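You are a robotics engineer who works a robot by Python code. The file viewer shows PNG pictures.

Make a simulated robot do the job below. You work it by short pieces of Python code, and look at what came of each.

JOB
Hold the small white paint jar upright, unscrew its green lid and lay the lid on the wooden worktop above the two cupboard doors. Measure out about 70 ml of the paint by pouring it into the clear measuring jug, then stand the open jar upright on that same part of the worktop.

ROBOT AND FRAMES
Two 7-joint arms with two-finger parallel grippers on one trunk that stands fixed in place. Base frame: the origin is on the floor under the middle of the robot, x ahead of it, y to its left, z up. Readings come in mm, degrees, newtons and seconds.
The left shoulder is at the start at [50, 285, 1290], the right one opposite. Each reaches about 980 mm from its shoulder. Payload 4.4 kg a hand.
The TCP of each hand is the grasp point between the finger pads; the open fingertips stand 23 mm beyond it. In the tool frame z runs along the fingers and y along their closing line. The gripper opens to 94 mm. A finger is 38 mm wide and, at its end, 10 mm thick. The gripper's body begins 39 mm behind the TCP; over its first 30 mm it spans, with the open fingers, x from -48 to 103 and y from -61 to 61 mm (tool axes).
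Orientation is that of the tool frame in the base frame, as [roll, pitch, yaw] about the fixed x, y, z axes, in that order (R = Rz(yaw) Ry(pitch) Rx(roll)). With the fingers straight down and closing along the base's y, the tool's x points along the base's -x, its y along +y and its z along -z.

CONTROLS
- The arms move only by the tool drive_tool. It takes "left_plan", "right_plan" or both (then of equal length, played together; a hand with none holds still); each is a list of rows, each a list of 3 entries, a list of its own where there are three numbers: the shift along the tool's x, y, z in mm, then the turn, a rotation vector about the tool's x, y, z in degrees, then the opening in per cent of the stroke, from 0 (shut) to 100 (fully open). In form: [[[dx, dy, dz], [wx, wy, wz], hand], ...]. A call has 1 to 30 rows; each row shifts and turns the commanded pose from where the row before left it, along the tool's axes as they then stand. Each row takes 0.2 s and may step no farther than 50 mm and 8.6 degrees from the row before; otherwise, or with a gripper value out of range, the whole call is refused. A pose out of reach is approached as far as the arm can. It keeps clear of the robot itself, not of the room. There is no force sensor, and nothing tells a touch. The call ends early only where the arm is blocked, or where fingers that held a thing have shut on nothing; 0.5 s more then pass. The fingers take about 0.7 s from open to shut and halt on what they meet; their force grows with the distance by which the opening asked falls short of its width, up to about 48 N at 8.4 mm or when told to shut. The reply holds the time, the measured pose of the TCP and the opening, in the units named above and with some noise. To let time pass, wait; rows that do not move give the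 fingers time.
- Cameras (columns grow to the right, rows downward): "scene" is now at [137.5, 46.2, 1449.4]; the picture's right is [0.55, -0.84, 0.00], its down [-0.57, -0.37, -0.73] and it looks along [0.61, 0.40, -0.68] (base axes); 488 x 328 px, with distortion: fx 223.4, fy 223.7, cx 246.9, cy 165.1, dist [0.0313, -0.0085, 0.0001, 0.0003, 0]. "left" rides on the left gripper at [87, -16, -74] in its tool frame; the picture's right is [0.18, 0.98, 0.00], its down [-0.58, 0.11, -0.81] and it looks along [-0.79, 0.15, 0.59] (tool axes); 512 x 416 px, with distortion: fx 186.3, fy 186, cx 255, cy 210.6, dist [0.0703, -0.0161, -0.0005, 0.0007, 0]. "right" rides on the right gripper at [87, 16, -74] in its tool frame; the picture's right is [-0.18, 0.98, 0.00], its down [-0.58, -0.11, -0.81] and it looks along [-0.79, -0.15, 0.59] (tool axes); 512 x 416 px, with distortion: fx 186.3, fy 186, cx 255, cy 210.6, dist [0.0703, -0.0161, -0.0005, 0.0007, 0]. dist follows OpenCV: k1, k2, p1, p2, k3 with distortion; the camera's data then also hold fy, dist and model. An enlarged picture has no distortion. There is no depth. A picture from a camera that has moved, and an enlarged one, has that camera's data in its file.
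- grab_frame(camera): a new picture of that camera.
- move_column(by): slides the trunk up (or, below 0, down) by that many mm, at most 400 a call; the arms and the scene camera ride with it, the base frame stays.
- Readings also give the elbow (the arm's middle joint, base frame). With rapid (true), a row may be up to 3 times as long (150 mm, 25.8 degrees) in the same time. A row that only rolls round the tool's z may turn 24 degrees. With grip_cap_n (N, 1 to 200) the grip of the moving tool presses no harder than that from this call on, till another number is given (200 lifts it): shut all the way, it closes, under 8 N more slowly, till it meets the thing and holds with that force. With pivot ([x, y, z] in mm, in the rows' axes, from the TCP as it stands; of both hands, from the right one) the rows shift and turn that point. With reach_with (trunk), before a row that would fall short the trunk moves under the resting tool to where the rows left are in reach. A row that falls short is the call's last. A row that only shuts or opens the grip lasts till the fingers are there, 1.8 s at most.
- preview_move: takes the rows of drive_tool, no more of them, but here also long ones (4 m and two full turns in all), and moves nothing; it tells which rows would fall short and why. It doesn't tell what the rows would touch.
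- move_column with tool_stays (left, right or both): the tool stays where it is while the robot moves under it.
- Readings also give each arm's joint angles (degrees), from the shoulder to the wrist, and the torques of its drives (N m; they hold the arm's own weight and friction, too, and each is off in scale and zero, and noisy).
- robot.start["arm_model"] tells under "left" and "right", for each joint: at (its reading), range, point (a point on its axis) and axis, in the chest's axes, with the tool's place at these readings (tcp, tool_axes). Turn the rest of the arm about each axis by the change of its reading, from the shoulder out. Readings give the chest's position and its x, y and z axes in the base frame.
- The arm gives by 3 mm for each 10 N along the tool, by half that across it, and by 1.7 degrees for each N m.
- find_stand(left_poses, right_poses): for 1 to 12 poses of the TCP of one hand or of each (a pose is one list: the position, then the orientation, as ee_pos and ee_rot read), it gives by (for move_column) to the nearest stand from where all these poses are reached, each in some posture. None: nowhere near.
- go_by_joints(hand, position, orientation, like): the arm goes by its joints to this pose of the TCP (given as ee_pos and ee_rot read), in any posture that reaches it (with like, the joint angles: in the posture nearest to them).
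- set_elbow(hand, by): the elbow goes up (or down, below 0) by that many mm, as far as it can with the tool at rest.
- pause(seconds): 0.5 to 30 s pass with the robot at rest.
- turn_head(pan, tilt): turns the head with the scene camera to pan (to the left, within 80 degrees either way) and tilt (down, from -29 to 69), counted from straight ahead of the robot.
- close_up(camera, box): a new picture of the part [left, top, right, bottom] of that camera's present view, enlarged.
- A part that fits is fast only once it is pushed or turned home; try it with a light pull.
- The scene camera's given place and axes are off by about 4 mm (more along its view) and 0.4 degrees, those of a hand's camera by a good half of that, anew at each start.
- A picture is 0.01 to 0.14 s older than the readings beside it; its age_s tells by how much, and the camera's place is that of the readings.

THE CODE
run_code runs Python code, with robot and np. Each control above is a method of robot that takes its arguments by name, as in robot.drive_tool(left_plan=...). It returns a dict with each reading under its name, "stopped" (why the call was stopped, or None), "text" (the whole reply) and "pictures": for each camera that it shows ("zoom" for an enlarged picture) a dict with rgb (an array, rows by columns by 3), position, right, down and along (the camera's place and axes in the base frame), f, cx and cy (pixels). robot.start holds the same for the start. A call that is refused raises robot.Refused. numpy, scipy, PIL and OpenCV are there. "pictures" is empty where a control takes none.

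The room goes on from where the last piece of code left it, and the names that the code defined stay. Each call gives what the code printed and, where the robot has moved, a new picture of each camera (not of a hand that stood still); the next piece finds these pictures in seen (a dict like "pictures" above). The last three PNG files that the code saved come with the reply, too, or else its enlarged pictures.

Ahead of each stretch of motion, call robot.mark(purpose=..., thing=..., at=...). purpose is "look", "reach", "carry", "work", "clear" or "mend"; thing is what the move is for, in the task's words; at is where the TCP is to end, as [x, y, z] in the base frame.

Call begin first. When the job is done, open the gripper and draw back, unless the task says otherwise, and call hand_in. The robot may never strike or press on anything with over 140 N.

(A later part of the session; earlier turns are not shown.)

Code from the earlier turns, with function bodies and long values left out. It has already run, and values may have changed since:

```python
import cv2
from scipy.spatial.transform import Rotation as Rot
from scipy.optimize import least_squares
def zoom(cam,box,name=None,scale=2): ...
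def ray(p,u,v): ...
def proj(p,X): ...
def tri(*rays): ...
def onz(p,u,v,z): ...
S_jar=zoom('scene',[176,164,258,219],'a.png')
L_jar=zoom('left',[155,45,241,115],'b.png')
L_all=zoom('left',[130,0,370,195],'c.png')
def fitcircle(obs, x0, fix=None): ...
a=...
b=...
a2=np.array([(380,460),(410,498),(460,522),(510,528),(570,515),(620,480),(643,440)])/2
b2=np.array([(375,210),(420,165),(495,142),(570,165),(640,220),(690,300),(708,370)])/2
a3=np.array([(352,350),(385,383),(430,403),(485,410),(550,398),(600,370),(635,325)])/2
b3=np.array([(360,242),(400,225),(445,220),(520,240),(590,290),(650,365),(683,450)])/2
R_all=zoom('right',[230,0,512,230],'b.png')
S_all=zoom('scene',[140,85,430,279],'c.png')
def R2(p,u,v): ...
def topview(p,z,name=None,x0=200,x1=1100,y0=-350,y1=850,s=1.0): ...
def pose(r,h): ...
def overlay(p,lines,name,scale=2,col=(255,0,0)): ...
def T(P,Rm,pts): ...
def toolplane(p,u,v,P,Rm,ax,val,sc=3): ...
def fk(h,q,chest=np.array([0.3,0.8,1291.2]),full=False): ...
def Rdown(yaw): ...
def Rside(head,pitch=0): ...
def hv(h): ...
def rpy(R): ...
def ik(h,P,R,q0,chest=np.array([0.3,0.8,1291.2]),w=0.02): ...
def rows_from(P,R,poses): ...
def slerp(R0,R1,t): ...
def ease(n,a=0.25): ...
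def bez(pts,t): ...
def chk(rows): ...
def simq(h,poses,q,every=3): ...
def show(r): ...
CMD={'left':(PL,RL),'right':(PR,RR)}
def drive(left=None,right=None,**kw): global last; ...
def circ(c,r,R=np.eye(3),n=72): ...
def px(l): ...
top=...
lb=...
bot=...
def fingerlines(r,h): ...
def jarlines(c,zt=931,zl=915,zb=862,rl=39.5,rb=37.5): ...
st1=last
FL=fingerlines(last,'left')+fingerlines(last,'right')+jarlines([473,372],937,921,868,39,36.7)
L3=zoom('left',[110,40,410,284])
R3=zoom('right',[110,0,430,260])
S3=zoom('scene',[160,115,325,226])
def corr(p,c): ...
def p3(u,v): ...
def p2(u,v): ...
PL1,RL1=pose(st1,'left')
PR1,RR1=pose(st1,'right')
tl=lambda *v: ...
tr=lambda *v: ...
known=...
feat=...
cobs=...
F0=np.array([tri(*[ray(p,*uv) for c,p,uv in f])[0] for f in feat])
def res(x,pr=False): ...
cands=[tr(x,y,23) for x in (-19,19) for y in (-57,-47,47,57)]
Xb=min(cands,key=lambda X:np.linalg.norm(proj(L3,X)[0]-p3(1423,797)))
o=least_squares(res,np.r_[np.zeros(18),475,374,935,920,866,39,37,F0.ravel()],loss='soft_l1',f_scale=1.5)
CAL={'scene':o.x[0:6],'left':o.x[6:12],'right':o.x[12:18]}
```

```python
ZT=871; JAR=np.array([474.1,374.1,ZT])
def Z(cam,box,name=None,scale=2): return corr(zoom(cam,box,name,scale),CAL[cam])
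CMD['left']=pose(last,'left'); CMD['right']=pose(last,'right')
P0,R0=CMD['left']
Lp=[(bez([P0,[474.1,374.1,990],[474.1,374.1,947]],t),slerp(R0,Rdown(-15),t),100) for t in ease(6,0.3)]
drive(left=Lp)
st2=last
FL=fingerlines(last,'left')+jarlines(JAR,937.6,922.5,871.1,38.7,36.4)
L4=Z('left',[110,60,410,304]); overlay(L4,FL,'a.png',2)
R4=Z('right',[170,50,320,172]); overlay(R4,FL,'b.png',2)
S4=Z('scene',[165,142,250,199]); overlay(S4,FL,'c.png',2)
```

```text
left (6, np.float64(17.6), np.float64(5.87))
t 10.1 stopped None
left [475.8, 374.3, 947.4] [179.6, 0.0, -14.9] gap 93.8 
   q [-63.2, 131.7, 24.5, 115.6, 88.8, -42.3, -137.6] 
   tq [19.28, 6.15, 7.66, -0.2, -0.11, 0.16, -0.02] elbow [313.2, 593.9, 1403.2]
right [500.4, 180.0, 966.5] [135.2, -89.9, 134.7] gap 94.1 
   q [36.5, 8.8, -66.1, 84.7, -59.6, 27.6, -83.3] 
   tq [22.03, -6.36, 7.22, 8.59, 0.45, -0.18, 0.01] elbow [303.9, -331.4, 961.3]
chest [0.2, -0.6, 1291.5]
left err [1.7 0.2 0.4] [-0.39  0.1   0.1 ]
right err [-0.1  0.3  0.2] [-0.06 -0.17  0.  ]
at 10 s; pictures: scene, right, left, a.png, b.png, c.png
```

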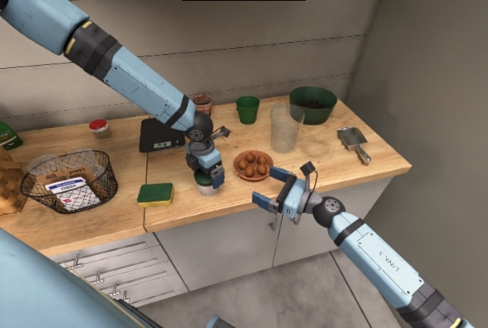

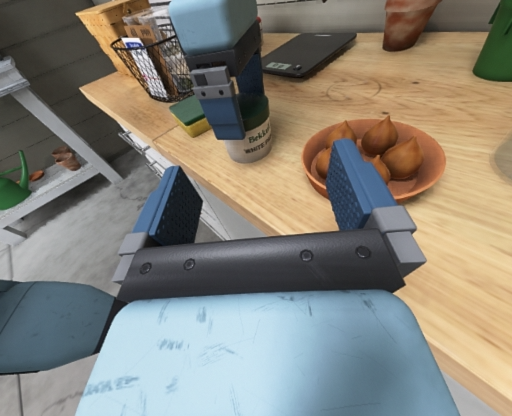

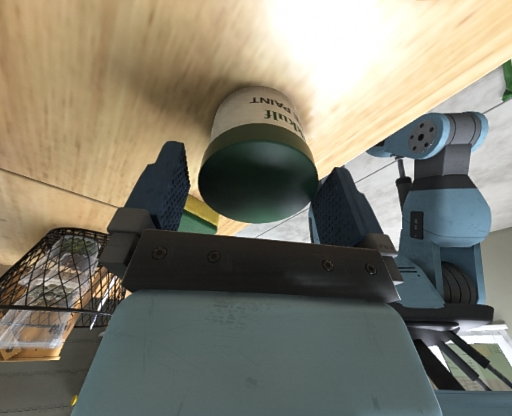

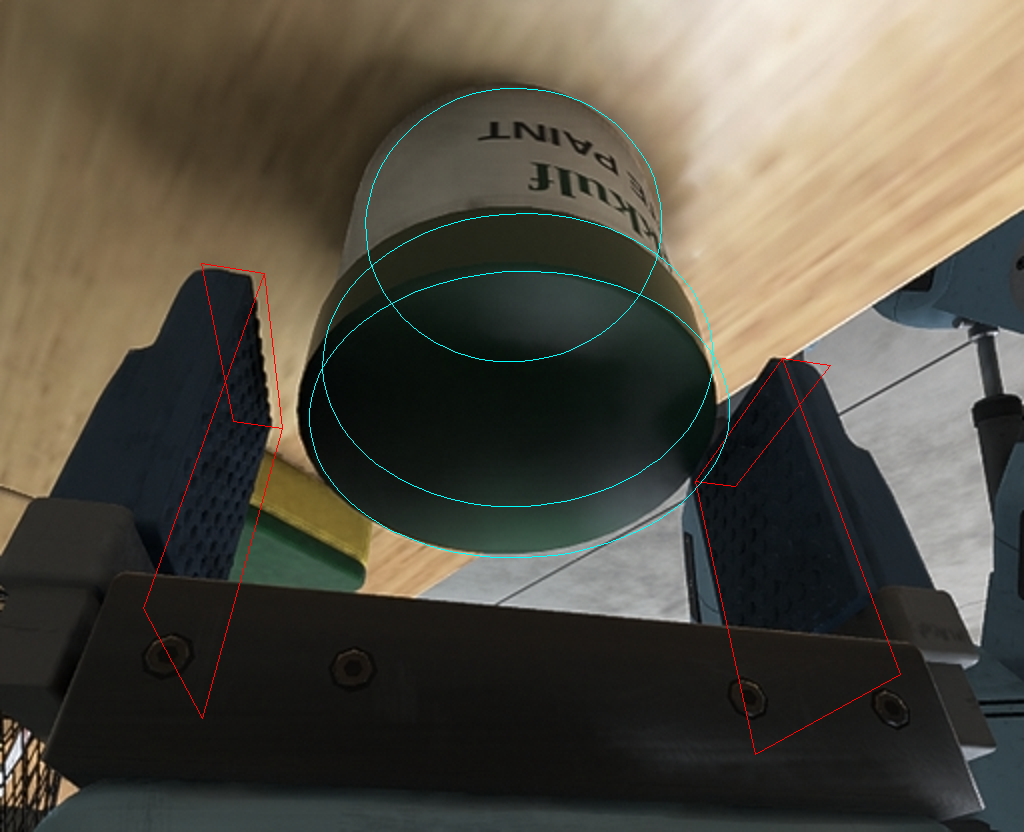

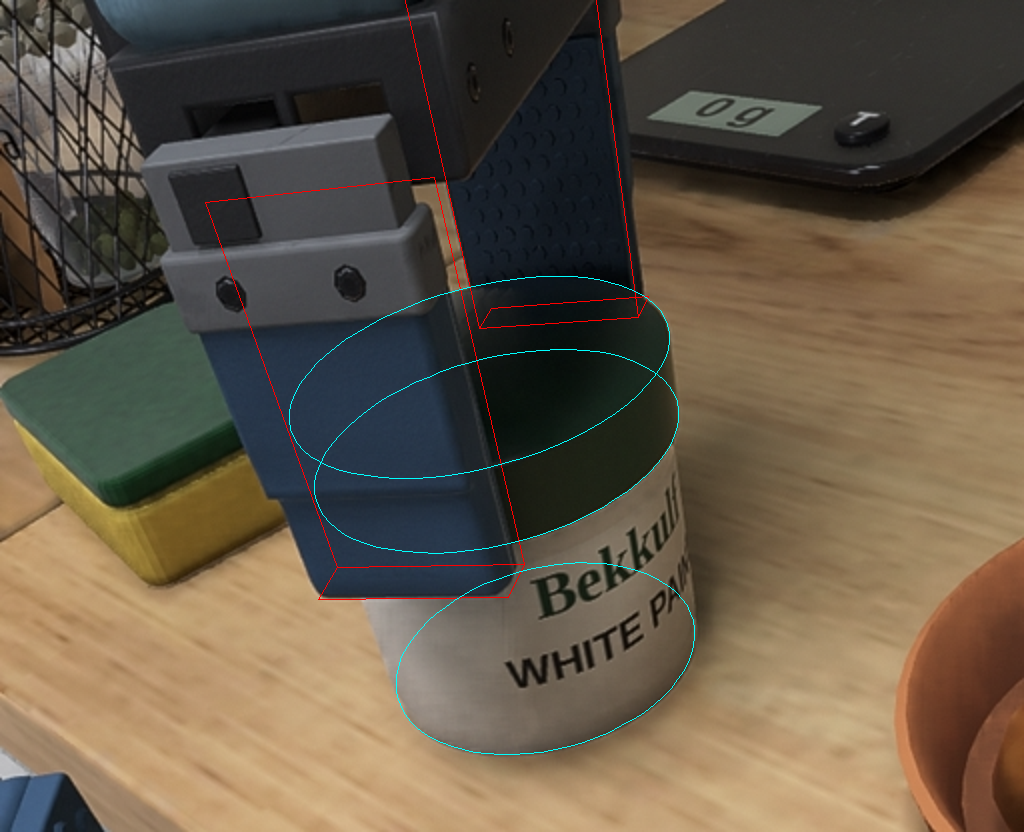

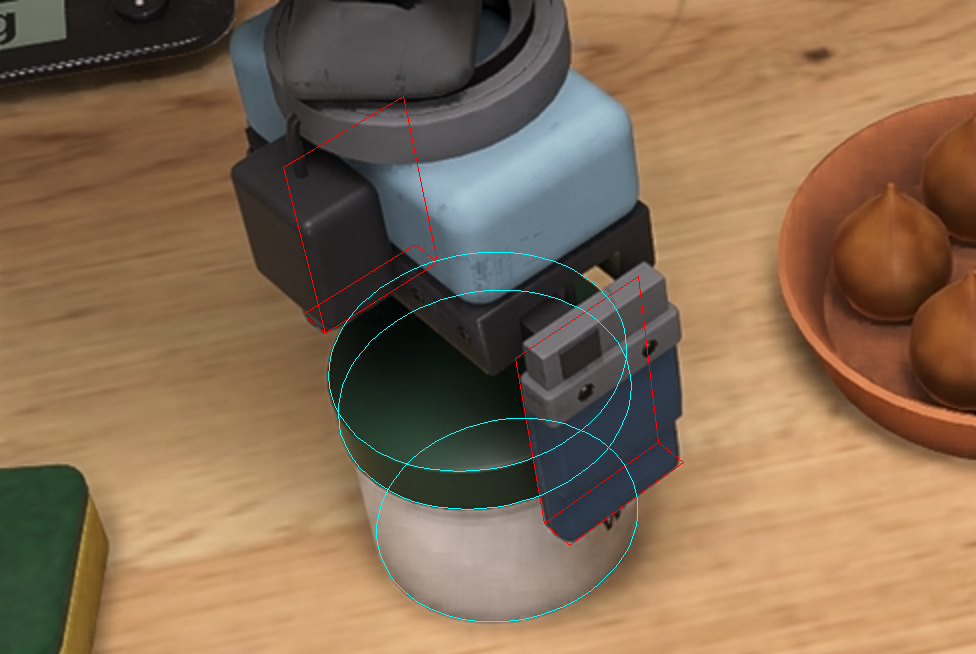

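```python
P0,R0=CMD['left']
drive(left=[(P0,R0,0)])
st3=last
S3c=corr(S3,CAL['scene'])
for uv,y in (((1330,405),29),((1377,472),3),((1240,467),29),((1288,533),3),((1322,440),16)): print(uv,toolplane(S3c,*uv,PR1,RR1,1,y))
HL=np.array([500,310,1021.])
Lp=[(bez([P0,P0+[0,0,60],HL],t),Rdown(-15-30*t*t),0) for t in ease(9,0.3)]
q=simq('left',Lp,last['left_joint angles'])
tw=[(HL,Rdown(-45+22*i),0) for i in range(1,16)]
print(robot.preview_move(left_plan=rows_from(P0,R0,Lp+tw))['text'])
L5=Z('left',[150,70,370,249],'a.png')
```

```text
left (1, np.float64(0.0), np.float64(0.0))
t 11.1 stopped None
left [475.8, 374.1, 947.1] [179.6, 0.0, -15.0] gap 75.7 
   q [-63.2, 131.7, 24.5, 115.5, 88.8, -42.2, -137.6] 
   tq [19.35, 5.88, 7.43, -0.07, -0.03, 0.15, -0.05] elbow [313.2, 593.9, 1403.2]
right [500.4, 179.9, 966.5] [-44.2, -90.0, -46.0] gap 94.1 
   q [36.5, 8.8, -66.1, 84.7, -59.6, 27.6, -83.3] 
   tq [22.66, -5.39, 7.67, 8.77, 0.49, 0.01, -0.03] elbow [303.9, -331.4, 961.3]
chest [0.3, -0.8, 1291.5]
left err [1.7 0.  0.1] [-0.39  0.1   0.  ]
right err [-0.1  0.2  0.2] [ 0.01 -0.1  -0.1 ]
(1330, 405) [110.4  29.  -79.6]
(1377, 472) [118.9   3.  -98.5]
(1240, 467) [ 77.5  29.  -61.1]
(1288, 533) [ 87.3   3.  -82.1]
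(1322, 440) [110.2  16.  -82. ]
0 [ -63.  132.   24.  116.   89.  -43. -137.] 0.0 elbow [ 313.  593. 1407.]
3 [ -58.  132.   26.  118.   92.  -46. -144.] 0.0 elbow [ 302.  594. 1427.]
6 [ -58.  136.   30.  118.   97.  -49. -160.] 0.0 elbow [ 319.  573. 1440.]
8 [ -59.  137.   32.  117.   97.  -50. -165.] 0.0 elbow [ 328.  564. 1441.]
every row is in reach
at 11 s; pictures: scene, left, a.png
```

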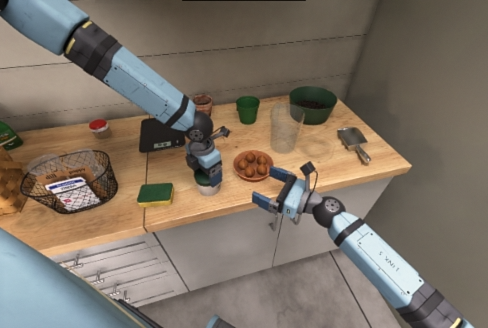

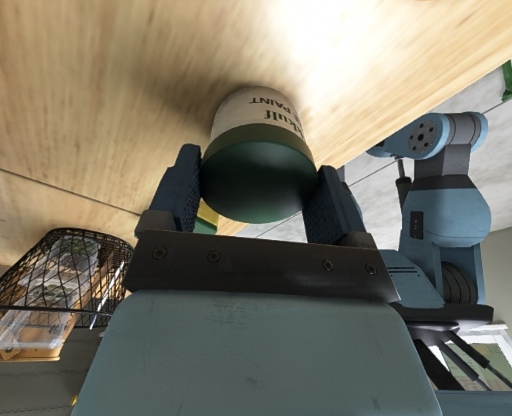

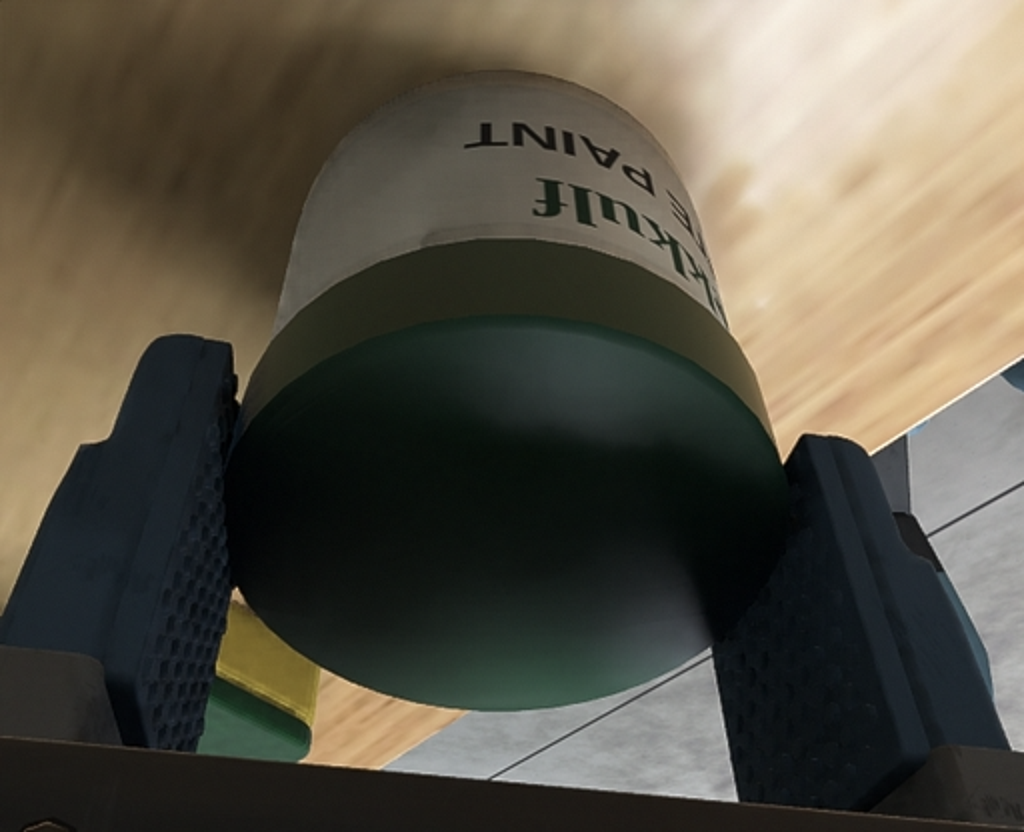

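```python
CMD['left']=pose(last,'left'); P0,R0=CMD['left']
Lp=[(bez([P0,P0+[0,0,60],HL],t),slerp(R0,Rdown(-45),t*t),0) for t in ease(9,0.3)]
Lp+= [Lp[-1]]*4
P1,R1=CMD['right']
HR=np.array([500,300,966.5])
Rp=[(P1,R1,100)]*5+[(P1+(HR-P1)*t,slerp(R1,Rside(90),t),100) for t in ease(8,0.3)]
robot.mark(purpose='carry',thing='the paint jar, into the right hand',at=HL.tolist())
drive(Lp,Rp)
st4=last
P0,R0=pose(last,'left')
FL=fingerlines(last,'left')+fingerlines(last,'right')+jarlines(P0,P0[2]-9.5,P0[2]-24.6,P0[2]-76,38.7,36.4)
L4=Z('left',[110,30,410,274]); overlay(L4,FL,'a.png',2)
R4=Z('right',[90,0,430,276]); overlay(R4,FL,'b.png',2)
S4=Z('scene',[185,115,305,196]); overlay(S4,FL,'c.png',2)
```

```text
left (13, np.float64(17.5), np.float64(7.11))
right (13, np.float64(21.2), np.float64(0.02))
t 12.9 stopped stopped in row 8 (left hand): the held thing left the tool; the commanded pose is now the measured one
left [495.1, 320.5, 1016.8] [180.0, 0.1, -39.8] gap 0.2 
   q [-58.0, 136.0, 30.6, 117.4, 96.7, -49.0, -161.0] 
   tq [20.14, 5.77, 8.36, -1.15, 0.06, 0.01, -0.1] elbow [322.9, 569.6, 1440.7]
right [501.2, 206.3, 964.9] [91.3, -89.9, 178.5] gap 94.1 
   q [36.9, 5.7, -66.6, 81.9, -60.1, 27.0, -83.5] 
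   tq [22.97, -7.31, 6.78, 9.29, 0.42, 0.02, -0.05] elbow [305.6, -309.5, 958.0]
chest [0.4, -0.6, 1291.5]
left err [-4.9 10.5 -4.2] [0.07 0.07 5.2 ]
right err [  1.2 -93.7  -1.6] [-0.  -0.1 -0.2]
at 13 s; pictures: scene, right, left, a.png, b.png, c.png
```

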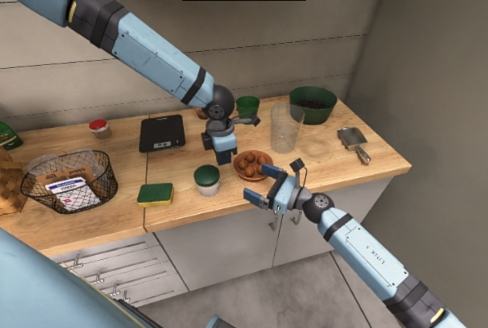

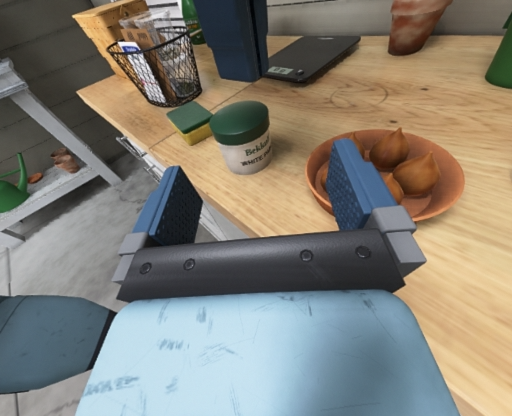

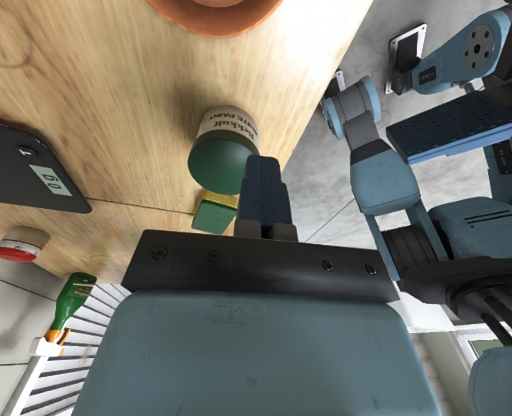

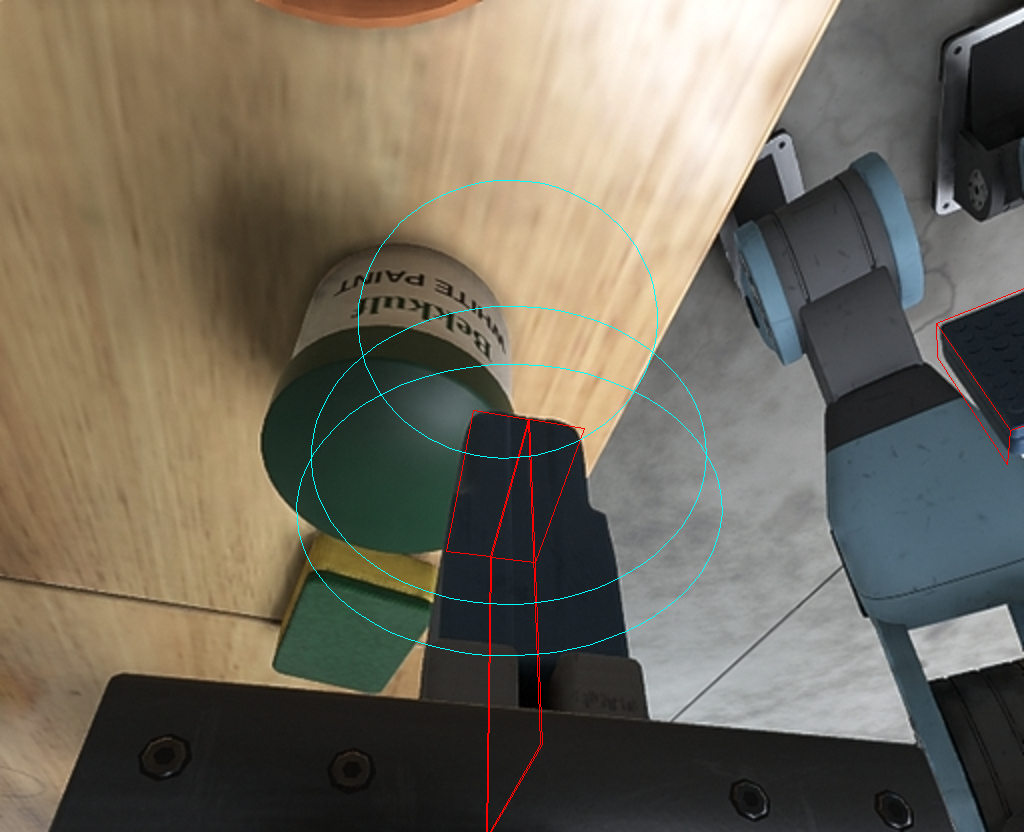

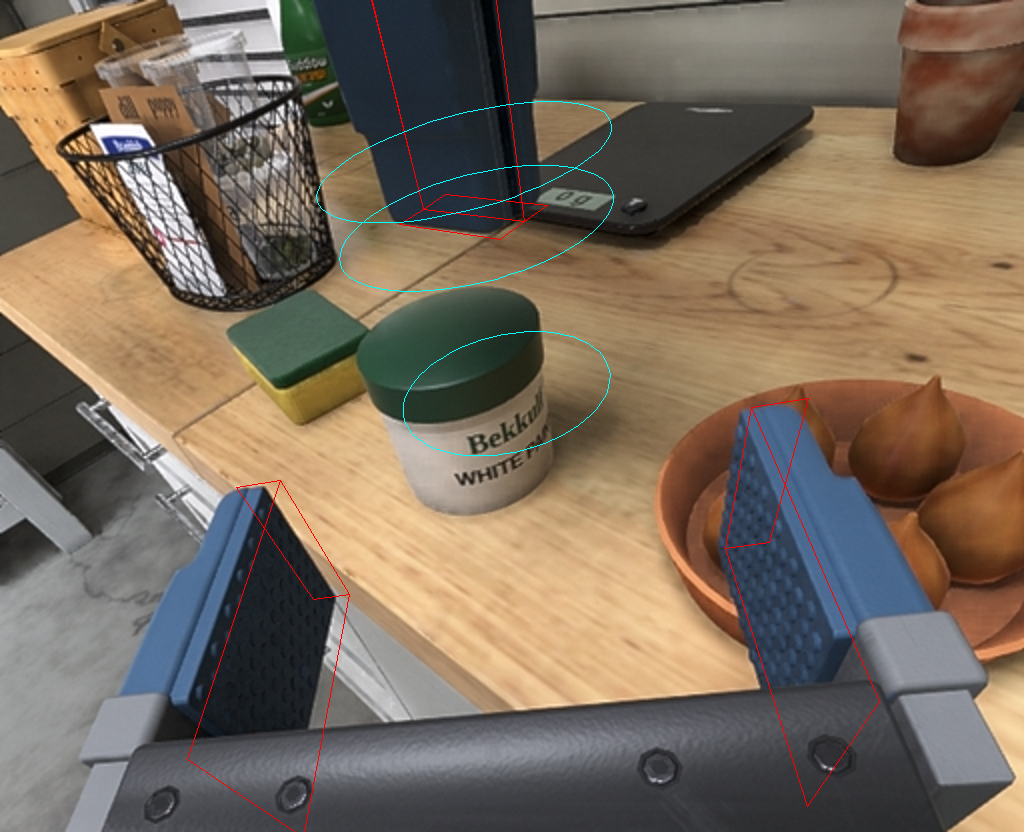

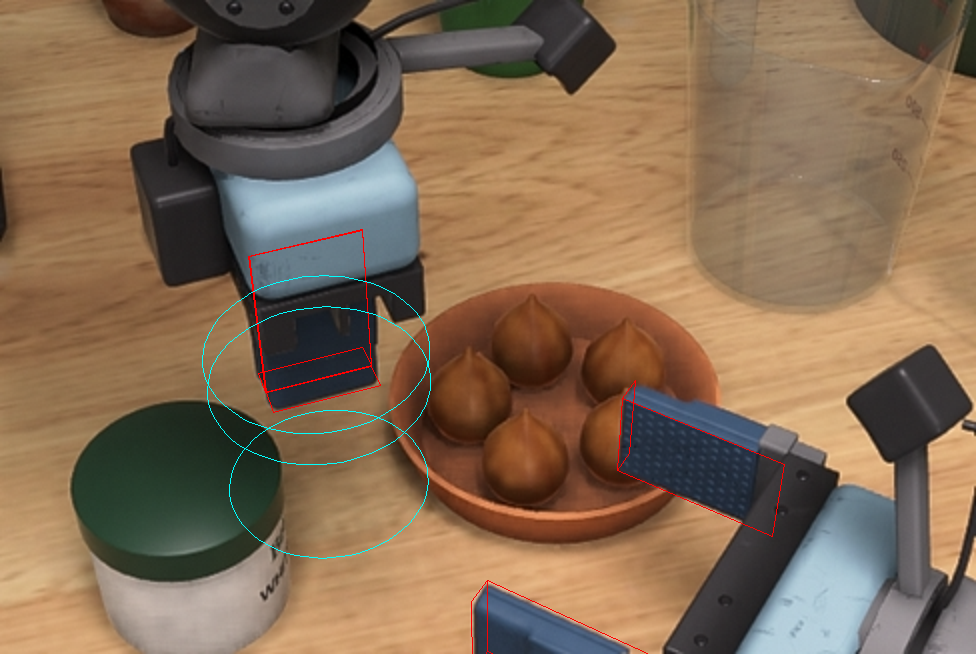

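```python
FL=jarlines(JAR,937.6,922.5,871.1,38.7,36.4)
L6=Z('left',[160,95,290,201]); overlay(L6,FL,'a.png',2)
R6=Z('right',[185,92,295,181]); overlay(R6,FL,'b.png',2)
P3,R3_=pose(st3,'left')
overlay(L5,fingerlines(st3,'left')+[(T(P3,R3_,[[0,-37.8,z],[0,37.8,z]]),(255,255,0)) for z in (9.5,23)]+FL,'c.png',2)
```

```text
at 13 s; pictures: a.png, b.png, c.png
```

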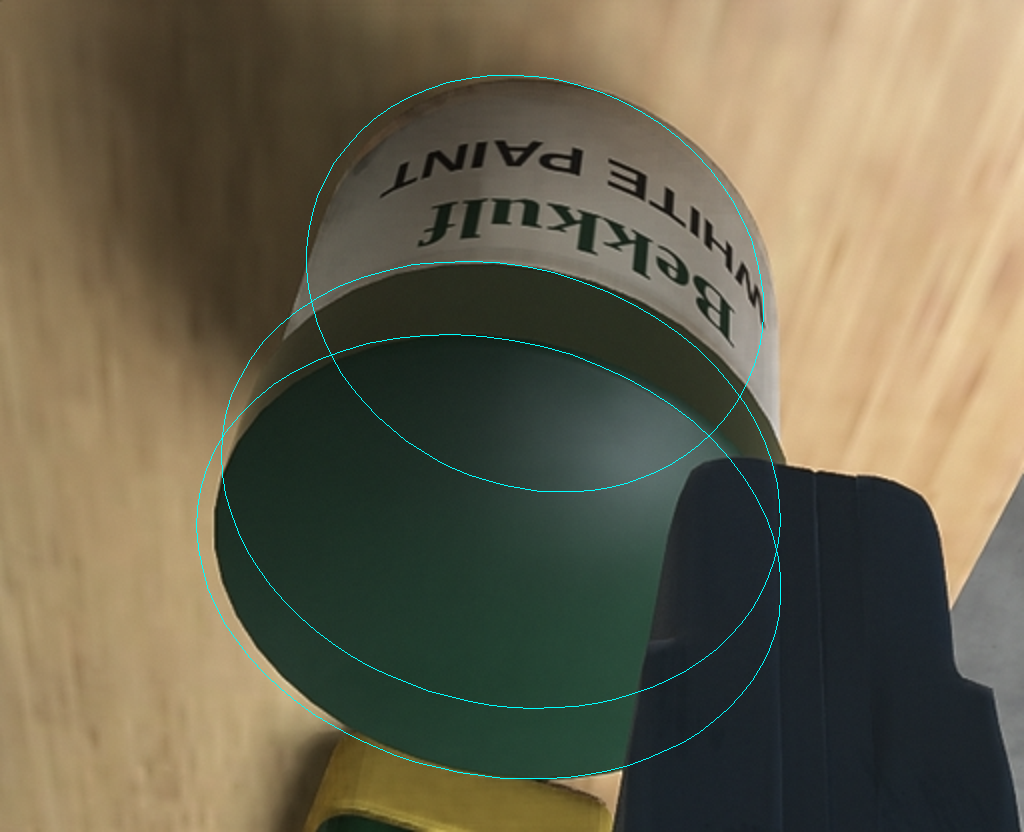

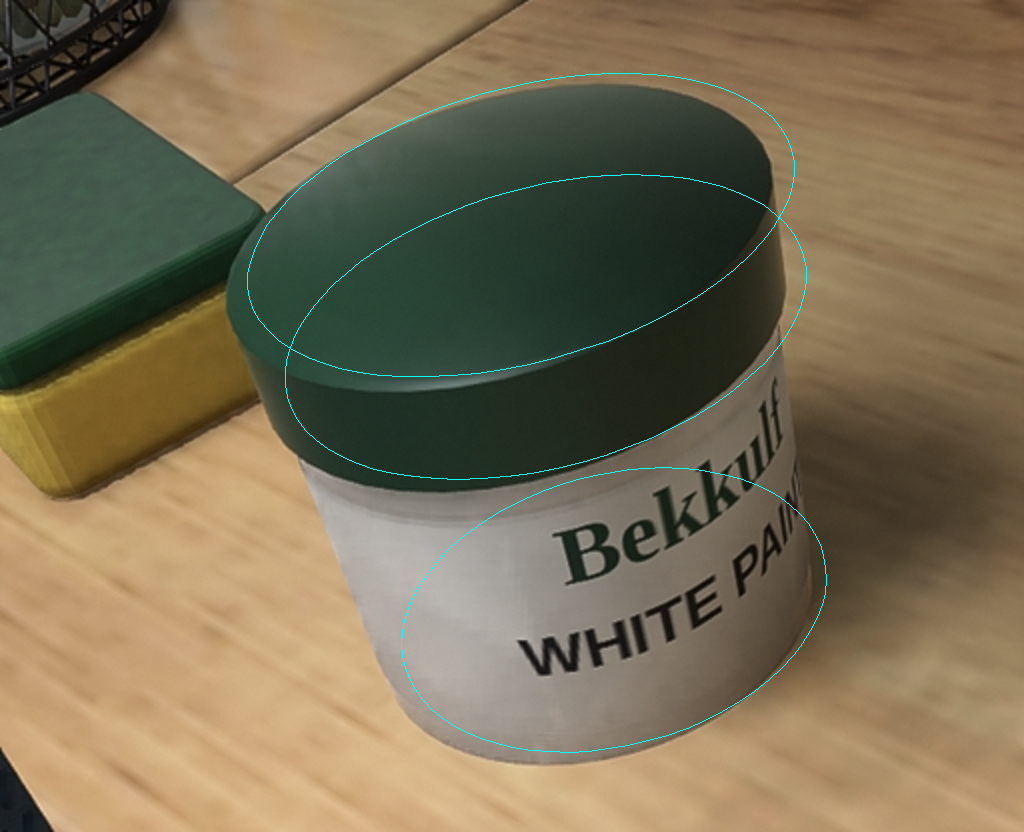

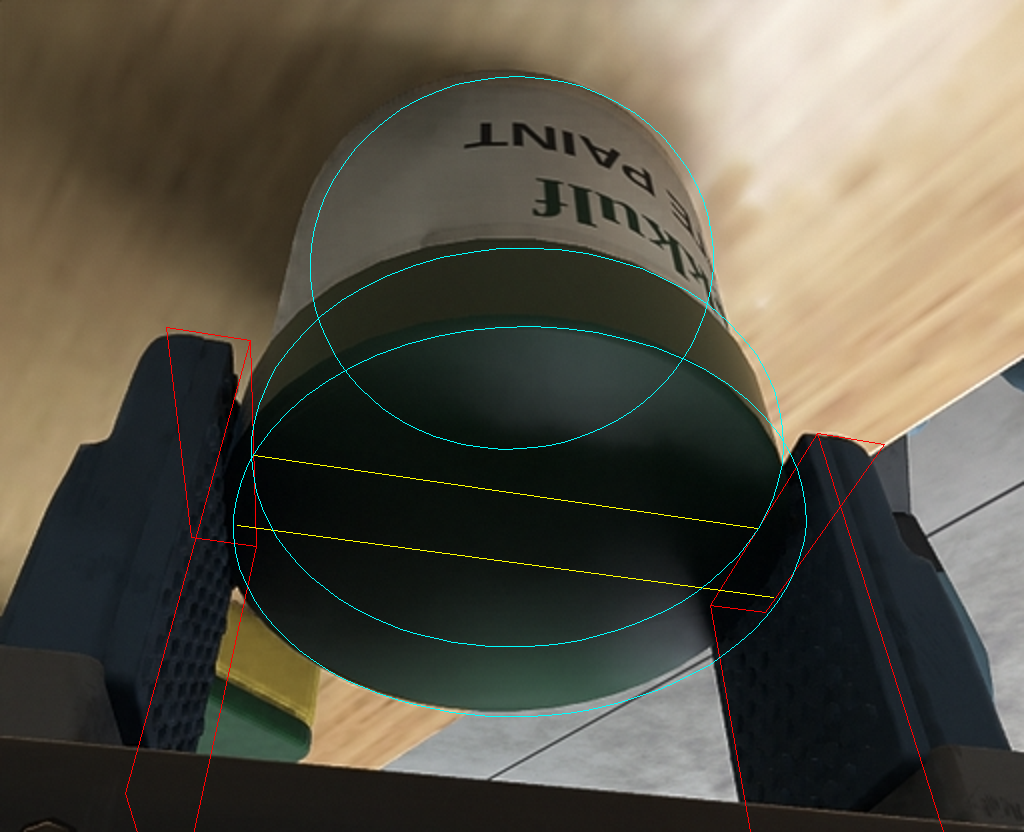

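```python
S6=Z('scene',[168,152,250,207],'a.png')
def lidmask(p,seed):
    rgb=p['rgb'].astype(float); m=((rgb[...,1]-rgb[...,0]>-4)&(rgb.sum(2)<400)).astype(np.uint8)
    m=cv2.morphologyEx(m,cv2.MORPH_OPEN,np.ones((3,3)))
    n,lab=cv2.connectedComponents(m); u,v=proj(p,seed)[0].astype(int); m=(lab==lab[v,u]).astype(np.uint8)
    return max(cv2.findContours(m,cv2.RETR_EXTERNAL,cv2.CHAIN_APPROX_NONE)[0],key=len)[:,0].astype(float)
def silres(p,pts,P3d):
    hull=cv2.convexHull(proj(p,P3d).astype(np.float32))
    return np.array([cv2.pointPolygonTest(hull,(float(u),float(v)),True) for u,v in pts])-0.5
for nm,p in (('now',S6),('start',corr(S_jar,CAL['scene']))):
    c=lidmask(p,[472,373,937])[::4]
    o=least_squares(lambda x:silres(p,c,np.r_[circ([x[0],x[1],937.6],x[2]),circ([x[0],x[1],922.5],x[2])]),[472,373,38.7],diff_step=1e-3,loss='soft_l1');print(nm,o.x,np.std(o.fun))
print(fitcircle([(R6,px([(227,305),(255,225),(350,155),(470,105),(600,84),(720,108),(772,170),(740,245),(640,320),(520,371),(400,391),(290,374)]))],[472,372,937.6,38.7],{2:937.6}))
print(fitcircle([(L6,px([(215,530),(235,440),(300,375),(450,338),(560,353),(660,400),(240,630),(310,705),(420,762),(530,779),(610,773)]))],[472,372,937.6,38.7],{2:937.6}))
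```

```text
now [471.47237267 373.13069002  38.13038552] 1.7901480241902106
start [474.15058995 374.41713884  38.212224  ] 1.7583789588264263
(array([470.93152544, 371.98808549, 937.60000394,  38.19660093]), array([ 0.2,  0.2, -1.1, -0.4,  0.6,  0.4,  0.6, -0.4, -1.2, -0.2,  0.6,
        0.6,  0. ]))
(array([473.16001118, 373.19842603, 937.60000083,  38.4363403 ]), array([-0.7,  0.1,  0.6,  0.3,  0. , -0.5, -0. , -0. ,  0.2, -0.1,  0.2,
        0. ]))
at 13 s; pictures: a.png
```

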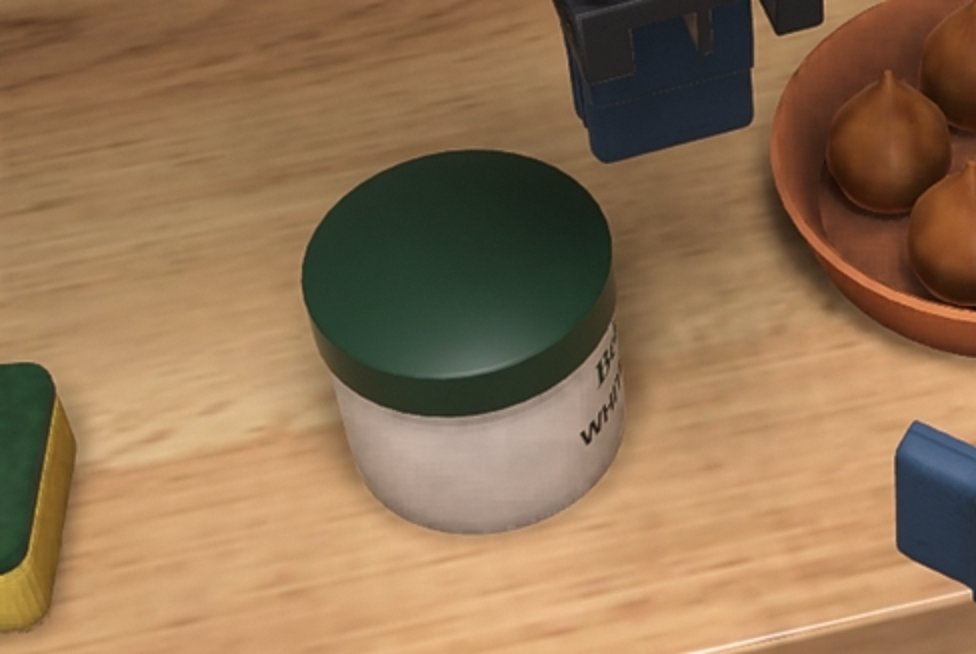

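```python
JAR=np.array([471.8,372.8,ZT])
CMD['left']=pose(last,'left'); CMD['right']=pose(last,'right'); P0,R0=CMD['left']
G=np.array([471.8,372.8,944.])
Lp=[(bez([P0,G+[0,0,72],G+[0,0,50],G],t),slerp(R0,Rdown(-42),t),100) for t in ease(10,0.3)]
Lp+=[Lp[-1],(G,Rdown(-42),0)]
print(robot.preview_move(left_plan=rows_from(P0,R0,Lp))['text'])
robot.mark(purpose='mend',thing='the paint jar that slipped, gripped anew by its lid',at=G.tolist())
drive(left=Lp)
st5=last
P0,R0=pose(last,'left')
FL=fingerlines(last,'left')+jarlines(JAR,937.6,922.5,871.1,38.3,36.4)
R7=Z('right',[170,62,310,176]); overlay(R7,FL,'a.png',2)
if last['stopped'] is None and 73<last['left_finger_gap']<78:
    drive(left=[(G+[0,0,z],Rdown(-42),0) for z in (1,3,6,8)])
    R8=Z('right',[170,62,310,176]); overlay(R8,FL,'b.png',2)
    L8=Z('left',[150,70,370,249],'c.png')
```

```text
every row is in reach
left (12, np.float64(15.0), np.float64(0.31))
t 16.3 stopped None
left [472.5, 373.9, 944.3] [179.9, 0.0, -41.8] gap 75.7 
   q [-63.8, 131.5, 24.9, 115.8, 87.6, -42.7, -163.6] 
   tq [19.71, 5.12, 7.78, 0.22, -0.03, 0.05, -0.13] elbow [312.7, 596.9, 1400.2]
right [500.9, 205.9, 965.2] [131.0, -89.9, 138.8] gap 94.1 
   q [36.9, 5.8, -66.7, 82.0, -60.1, 26.9, -83.4] 
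   tq [23.14, -7.42, 7.17, 9.26, 0.56, 0.06, -0.03] elbow [311.3, -310.6, 956.3]
chest [0.3, -0.8, 1291.5]
left err [0.7 1.1 0.3] [-0.07  0.07  0.2 ]
right err [-0.3 -0.4  0.3] [-0.06  0.02 -0.  ]
left (4, np.float64(3.0), np.float64(0.0))
t 17.5 stopped None
left [472.2, 373.6, 952.1] [179.9, -0.1, -41.8] gap 75.7 
   q [-62.5, 131.1, 24.8, 116.5, 88.2, -43.4, -164.0] 
   tq [19.63, 5.56, 8.29, -0.11, 0.05, 0.03, -0.06] elbow [308.6, 596.7, 1405.0]
right [501.1, 206.1, 965.0] [141.9, -90.0, 127.9] gap 94.1 
   q [36.9, 5.7, -66.7, 81.9, -60.1, 26.9, -83.5] 
   tq [22.45, -7.13, 7.26, 7.92, 0.45, 0.05, 0.0] elbow [309.0, -307.1, 959.4]
chest [0.3, -0.7, 1291.5]
left err [0.4 0.8 0.1] [-0.14 -0.01  0.2 ]
right err [-0.1 -0.2  0.1] [0.  0.1 0. ]
at 18 s; pictures: scene, right, left, a.png, b.png, c.png
```

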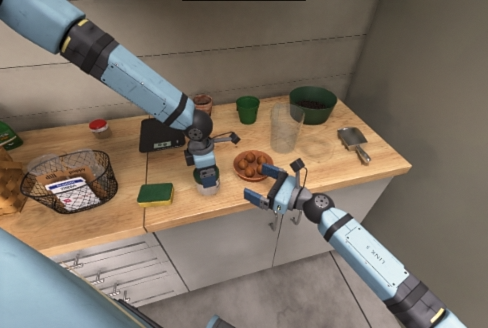

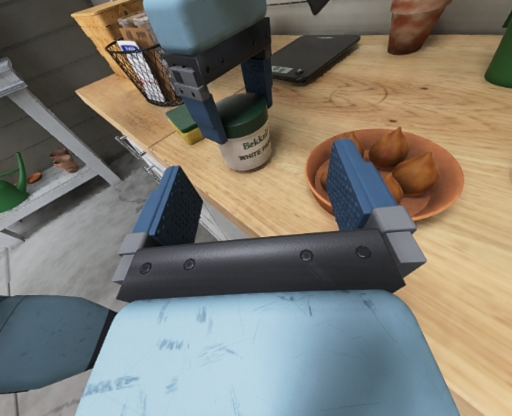

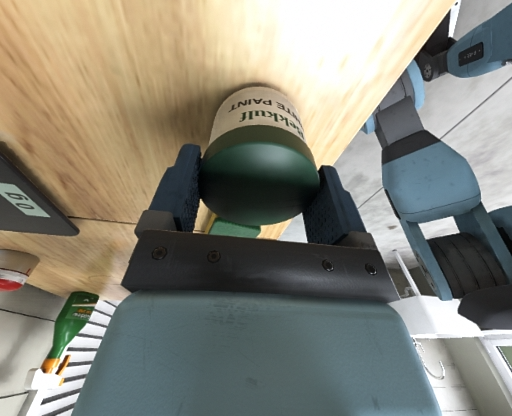

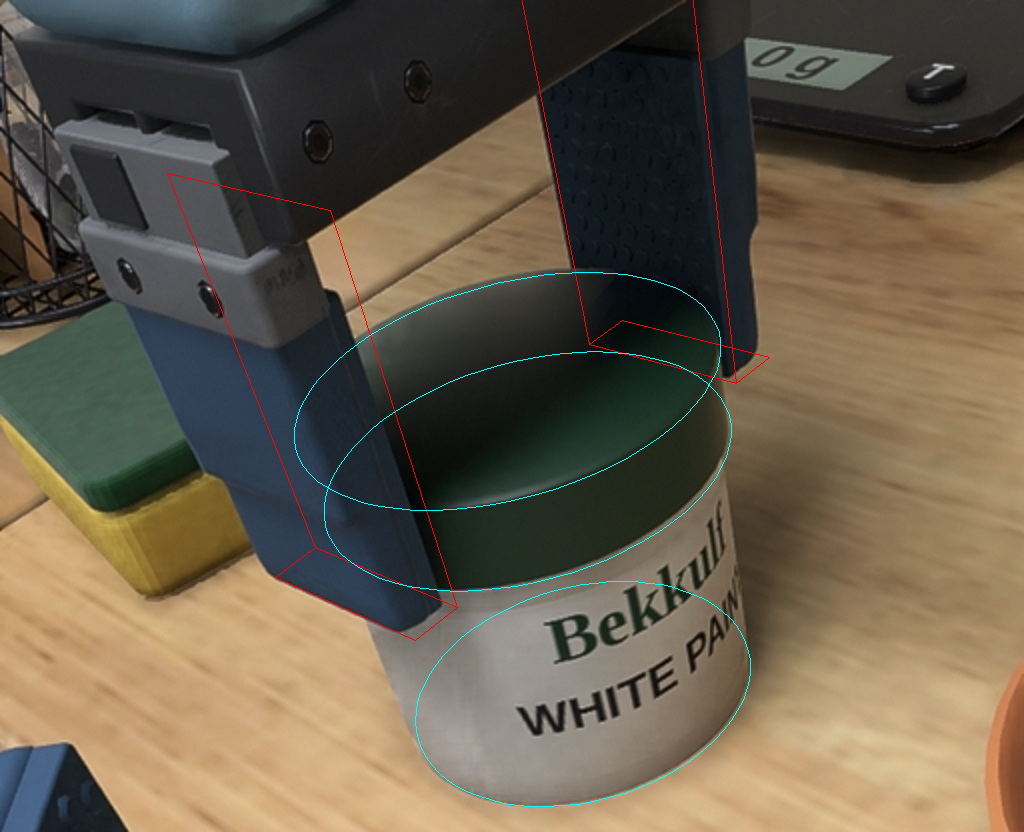

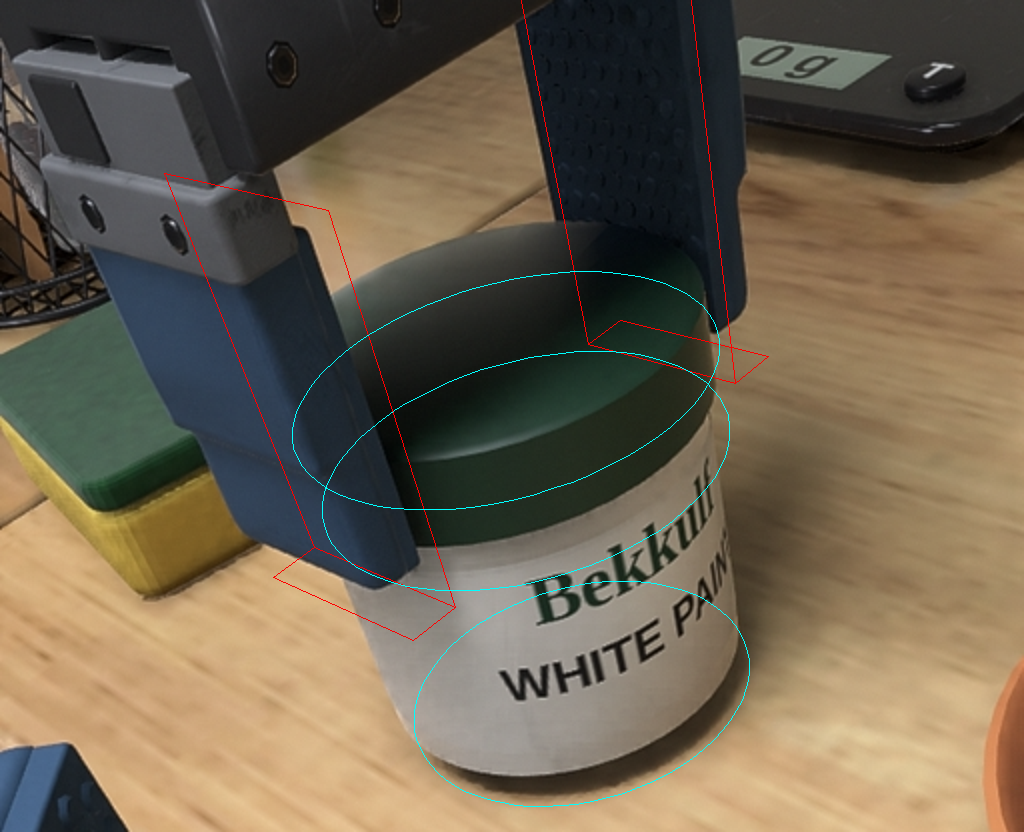

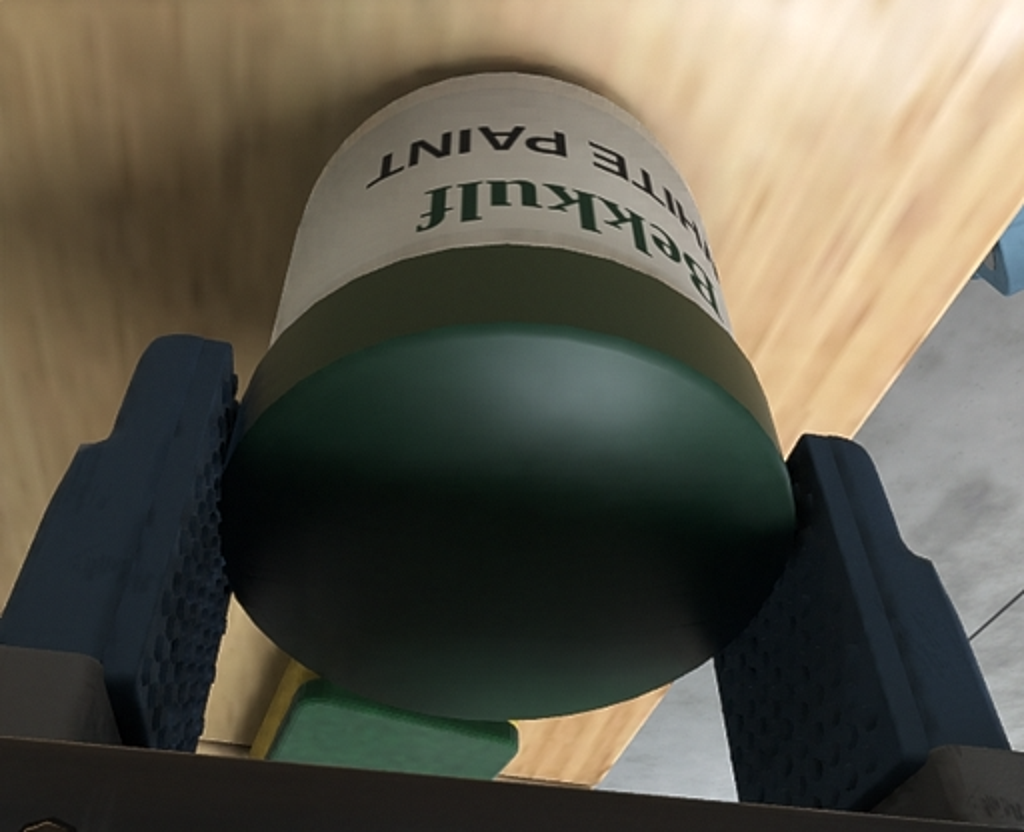

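```python
P0,R0=CMD['left']; P1,R1=CMD['right']
HL=np.array([488,335,993.3]); HR=np.array([488,325,940.])
Lp=[(bez([P0,P0+[0,0,35],HL],t),Rdown(-42-3*t),0) for t in ease(8,0.35)]
Lp+=[Lp[-1]]*5
Rp=[(P1,R1,100)]*3+[(bez([P1,HR-[0,70,0],HR-[0,50,0],HR],t),slerp(R1,Rside(90),t),100) for t in ease(10,0.3)]
pv=robot.preview_move(left_plan=rows_from(P0,R0,Lp),right_plan=rows_from(P1,R1,Rp))['text'];print(pv)
if 'every row' in pv:
    robot.mark(purpose='carry',thing='the paint jar, into the right hand',at=HL.tolist())
    drive(Lp,Rp)
st6=last
P0,R0=pose(last,'left')
FL=fingerlines(last,'left')+fingerlines(last,'right')+jarlines(P0,P0[2]-6.7,P0[2]-21.8,P0[2]-73.3,38.3,36.4)
L9=Z('left',[110,30,410,274]); overlay(L9,FL,'a.png',2)
R9=Z('right',[90,0,430,276]); overlay(R9,FL,'b.png',2)
S9=Z('scene',[175,125,295,206]); overlay(S9,FL,'c.png',2)
```

```text
every row is in reach
left (13, np.float64(11.8), np.float64(0.58))
right (13, np.float64(17.1), np.float64(0.03))
t 20.5 stopped None
left [488.8, 336.2, 995.2] [179.9, 0.0, -44.9] gap 75.7 
   q [-59.7, 134.8, 28.7, 117.1, 94.0, -46.9, -166.2] 
   tq [21.12, 4.56, 8.84, -0.26, -0.05, 0.05, 0.0] elbow [319.7, 576.0, 1432.6]
right [487.1, 323.1, 938.2] [-60.1, -89.9, -29.9] gap 94.1 
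   q [35.4, -10.7, -65.8, 64.0, -60.7, 27.4, -91.6] 
   tq [22.82, -13.81, 5.32, 9.71, 0.31, 0.03, -0.17] elbow [292.9, -189.3, 960.4]
chest [0.5, -0.8, 1291.5]
left err [0.8 1.2 1.9] [-0.07  0.07  0.1 ]
right err [-0.9 -1.9 -1.8] [0.05 0.09 0.  ]
at 20 s; pictures: scene, right, left, a.png, b.png, c.png
```

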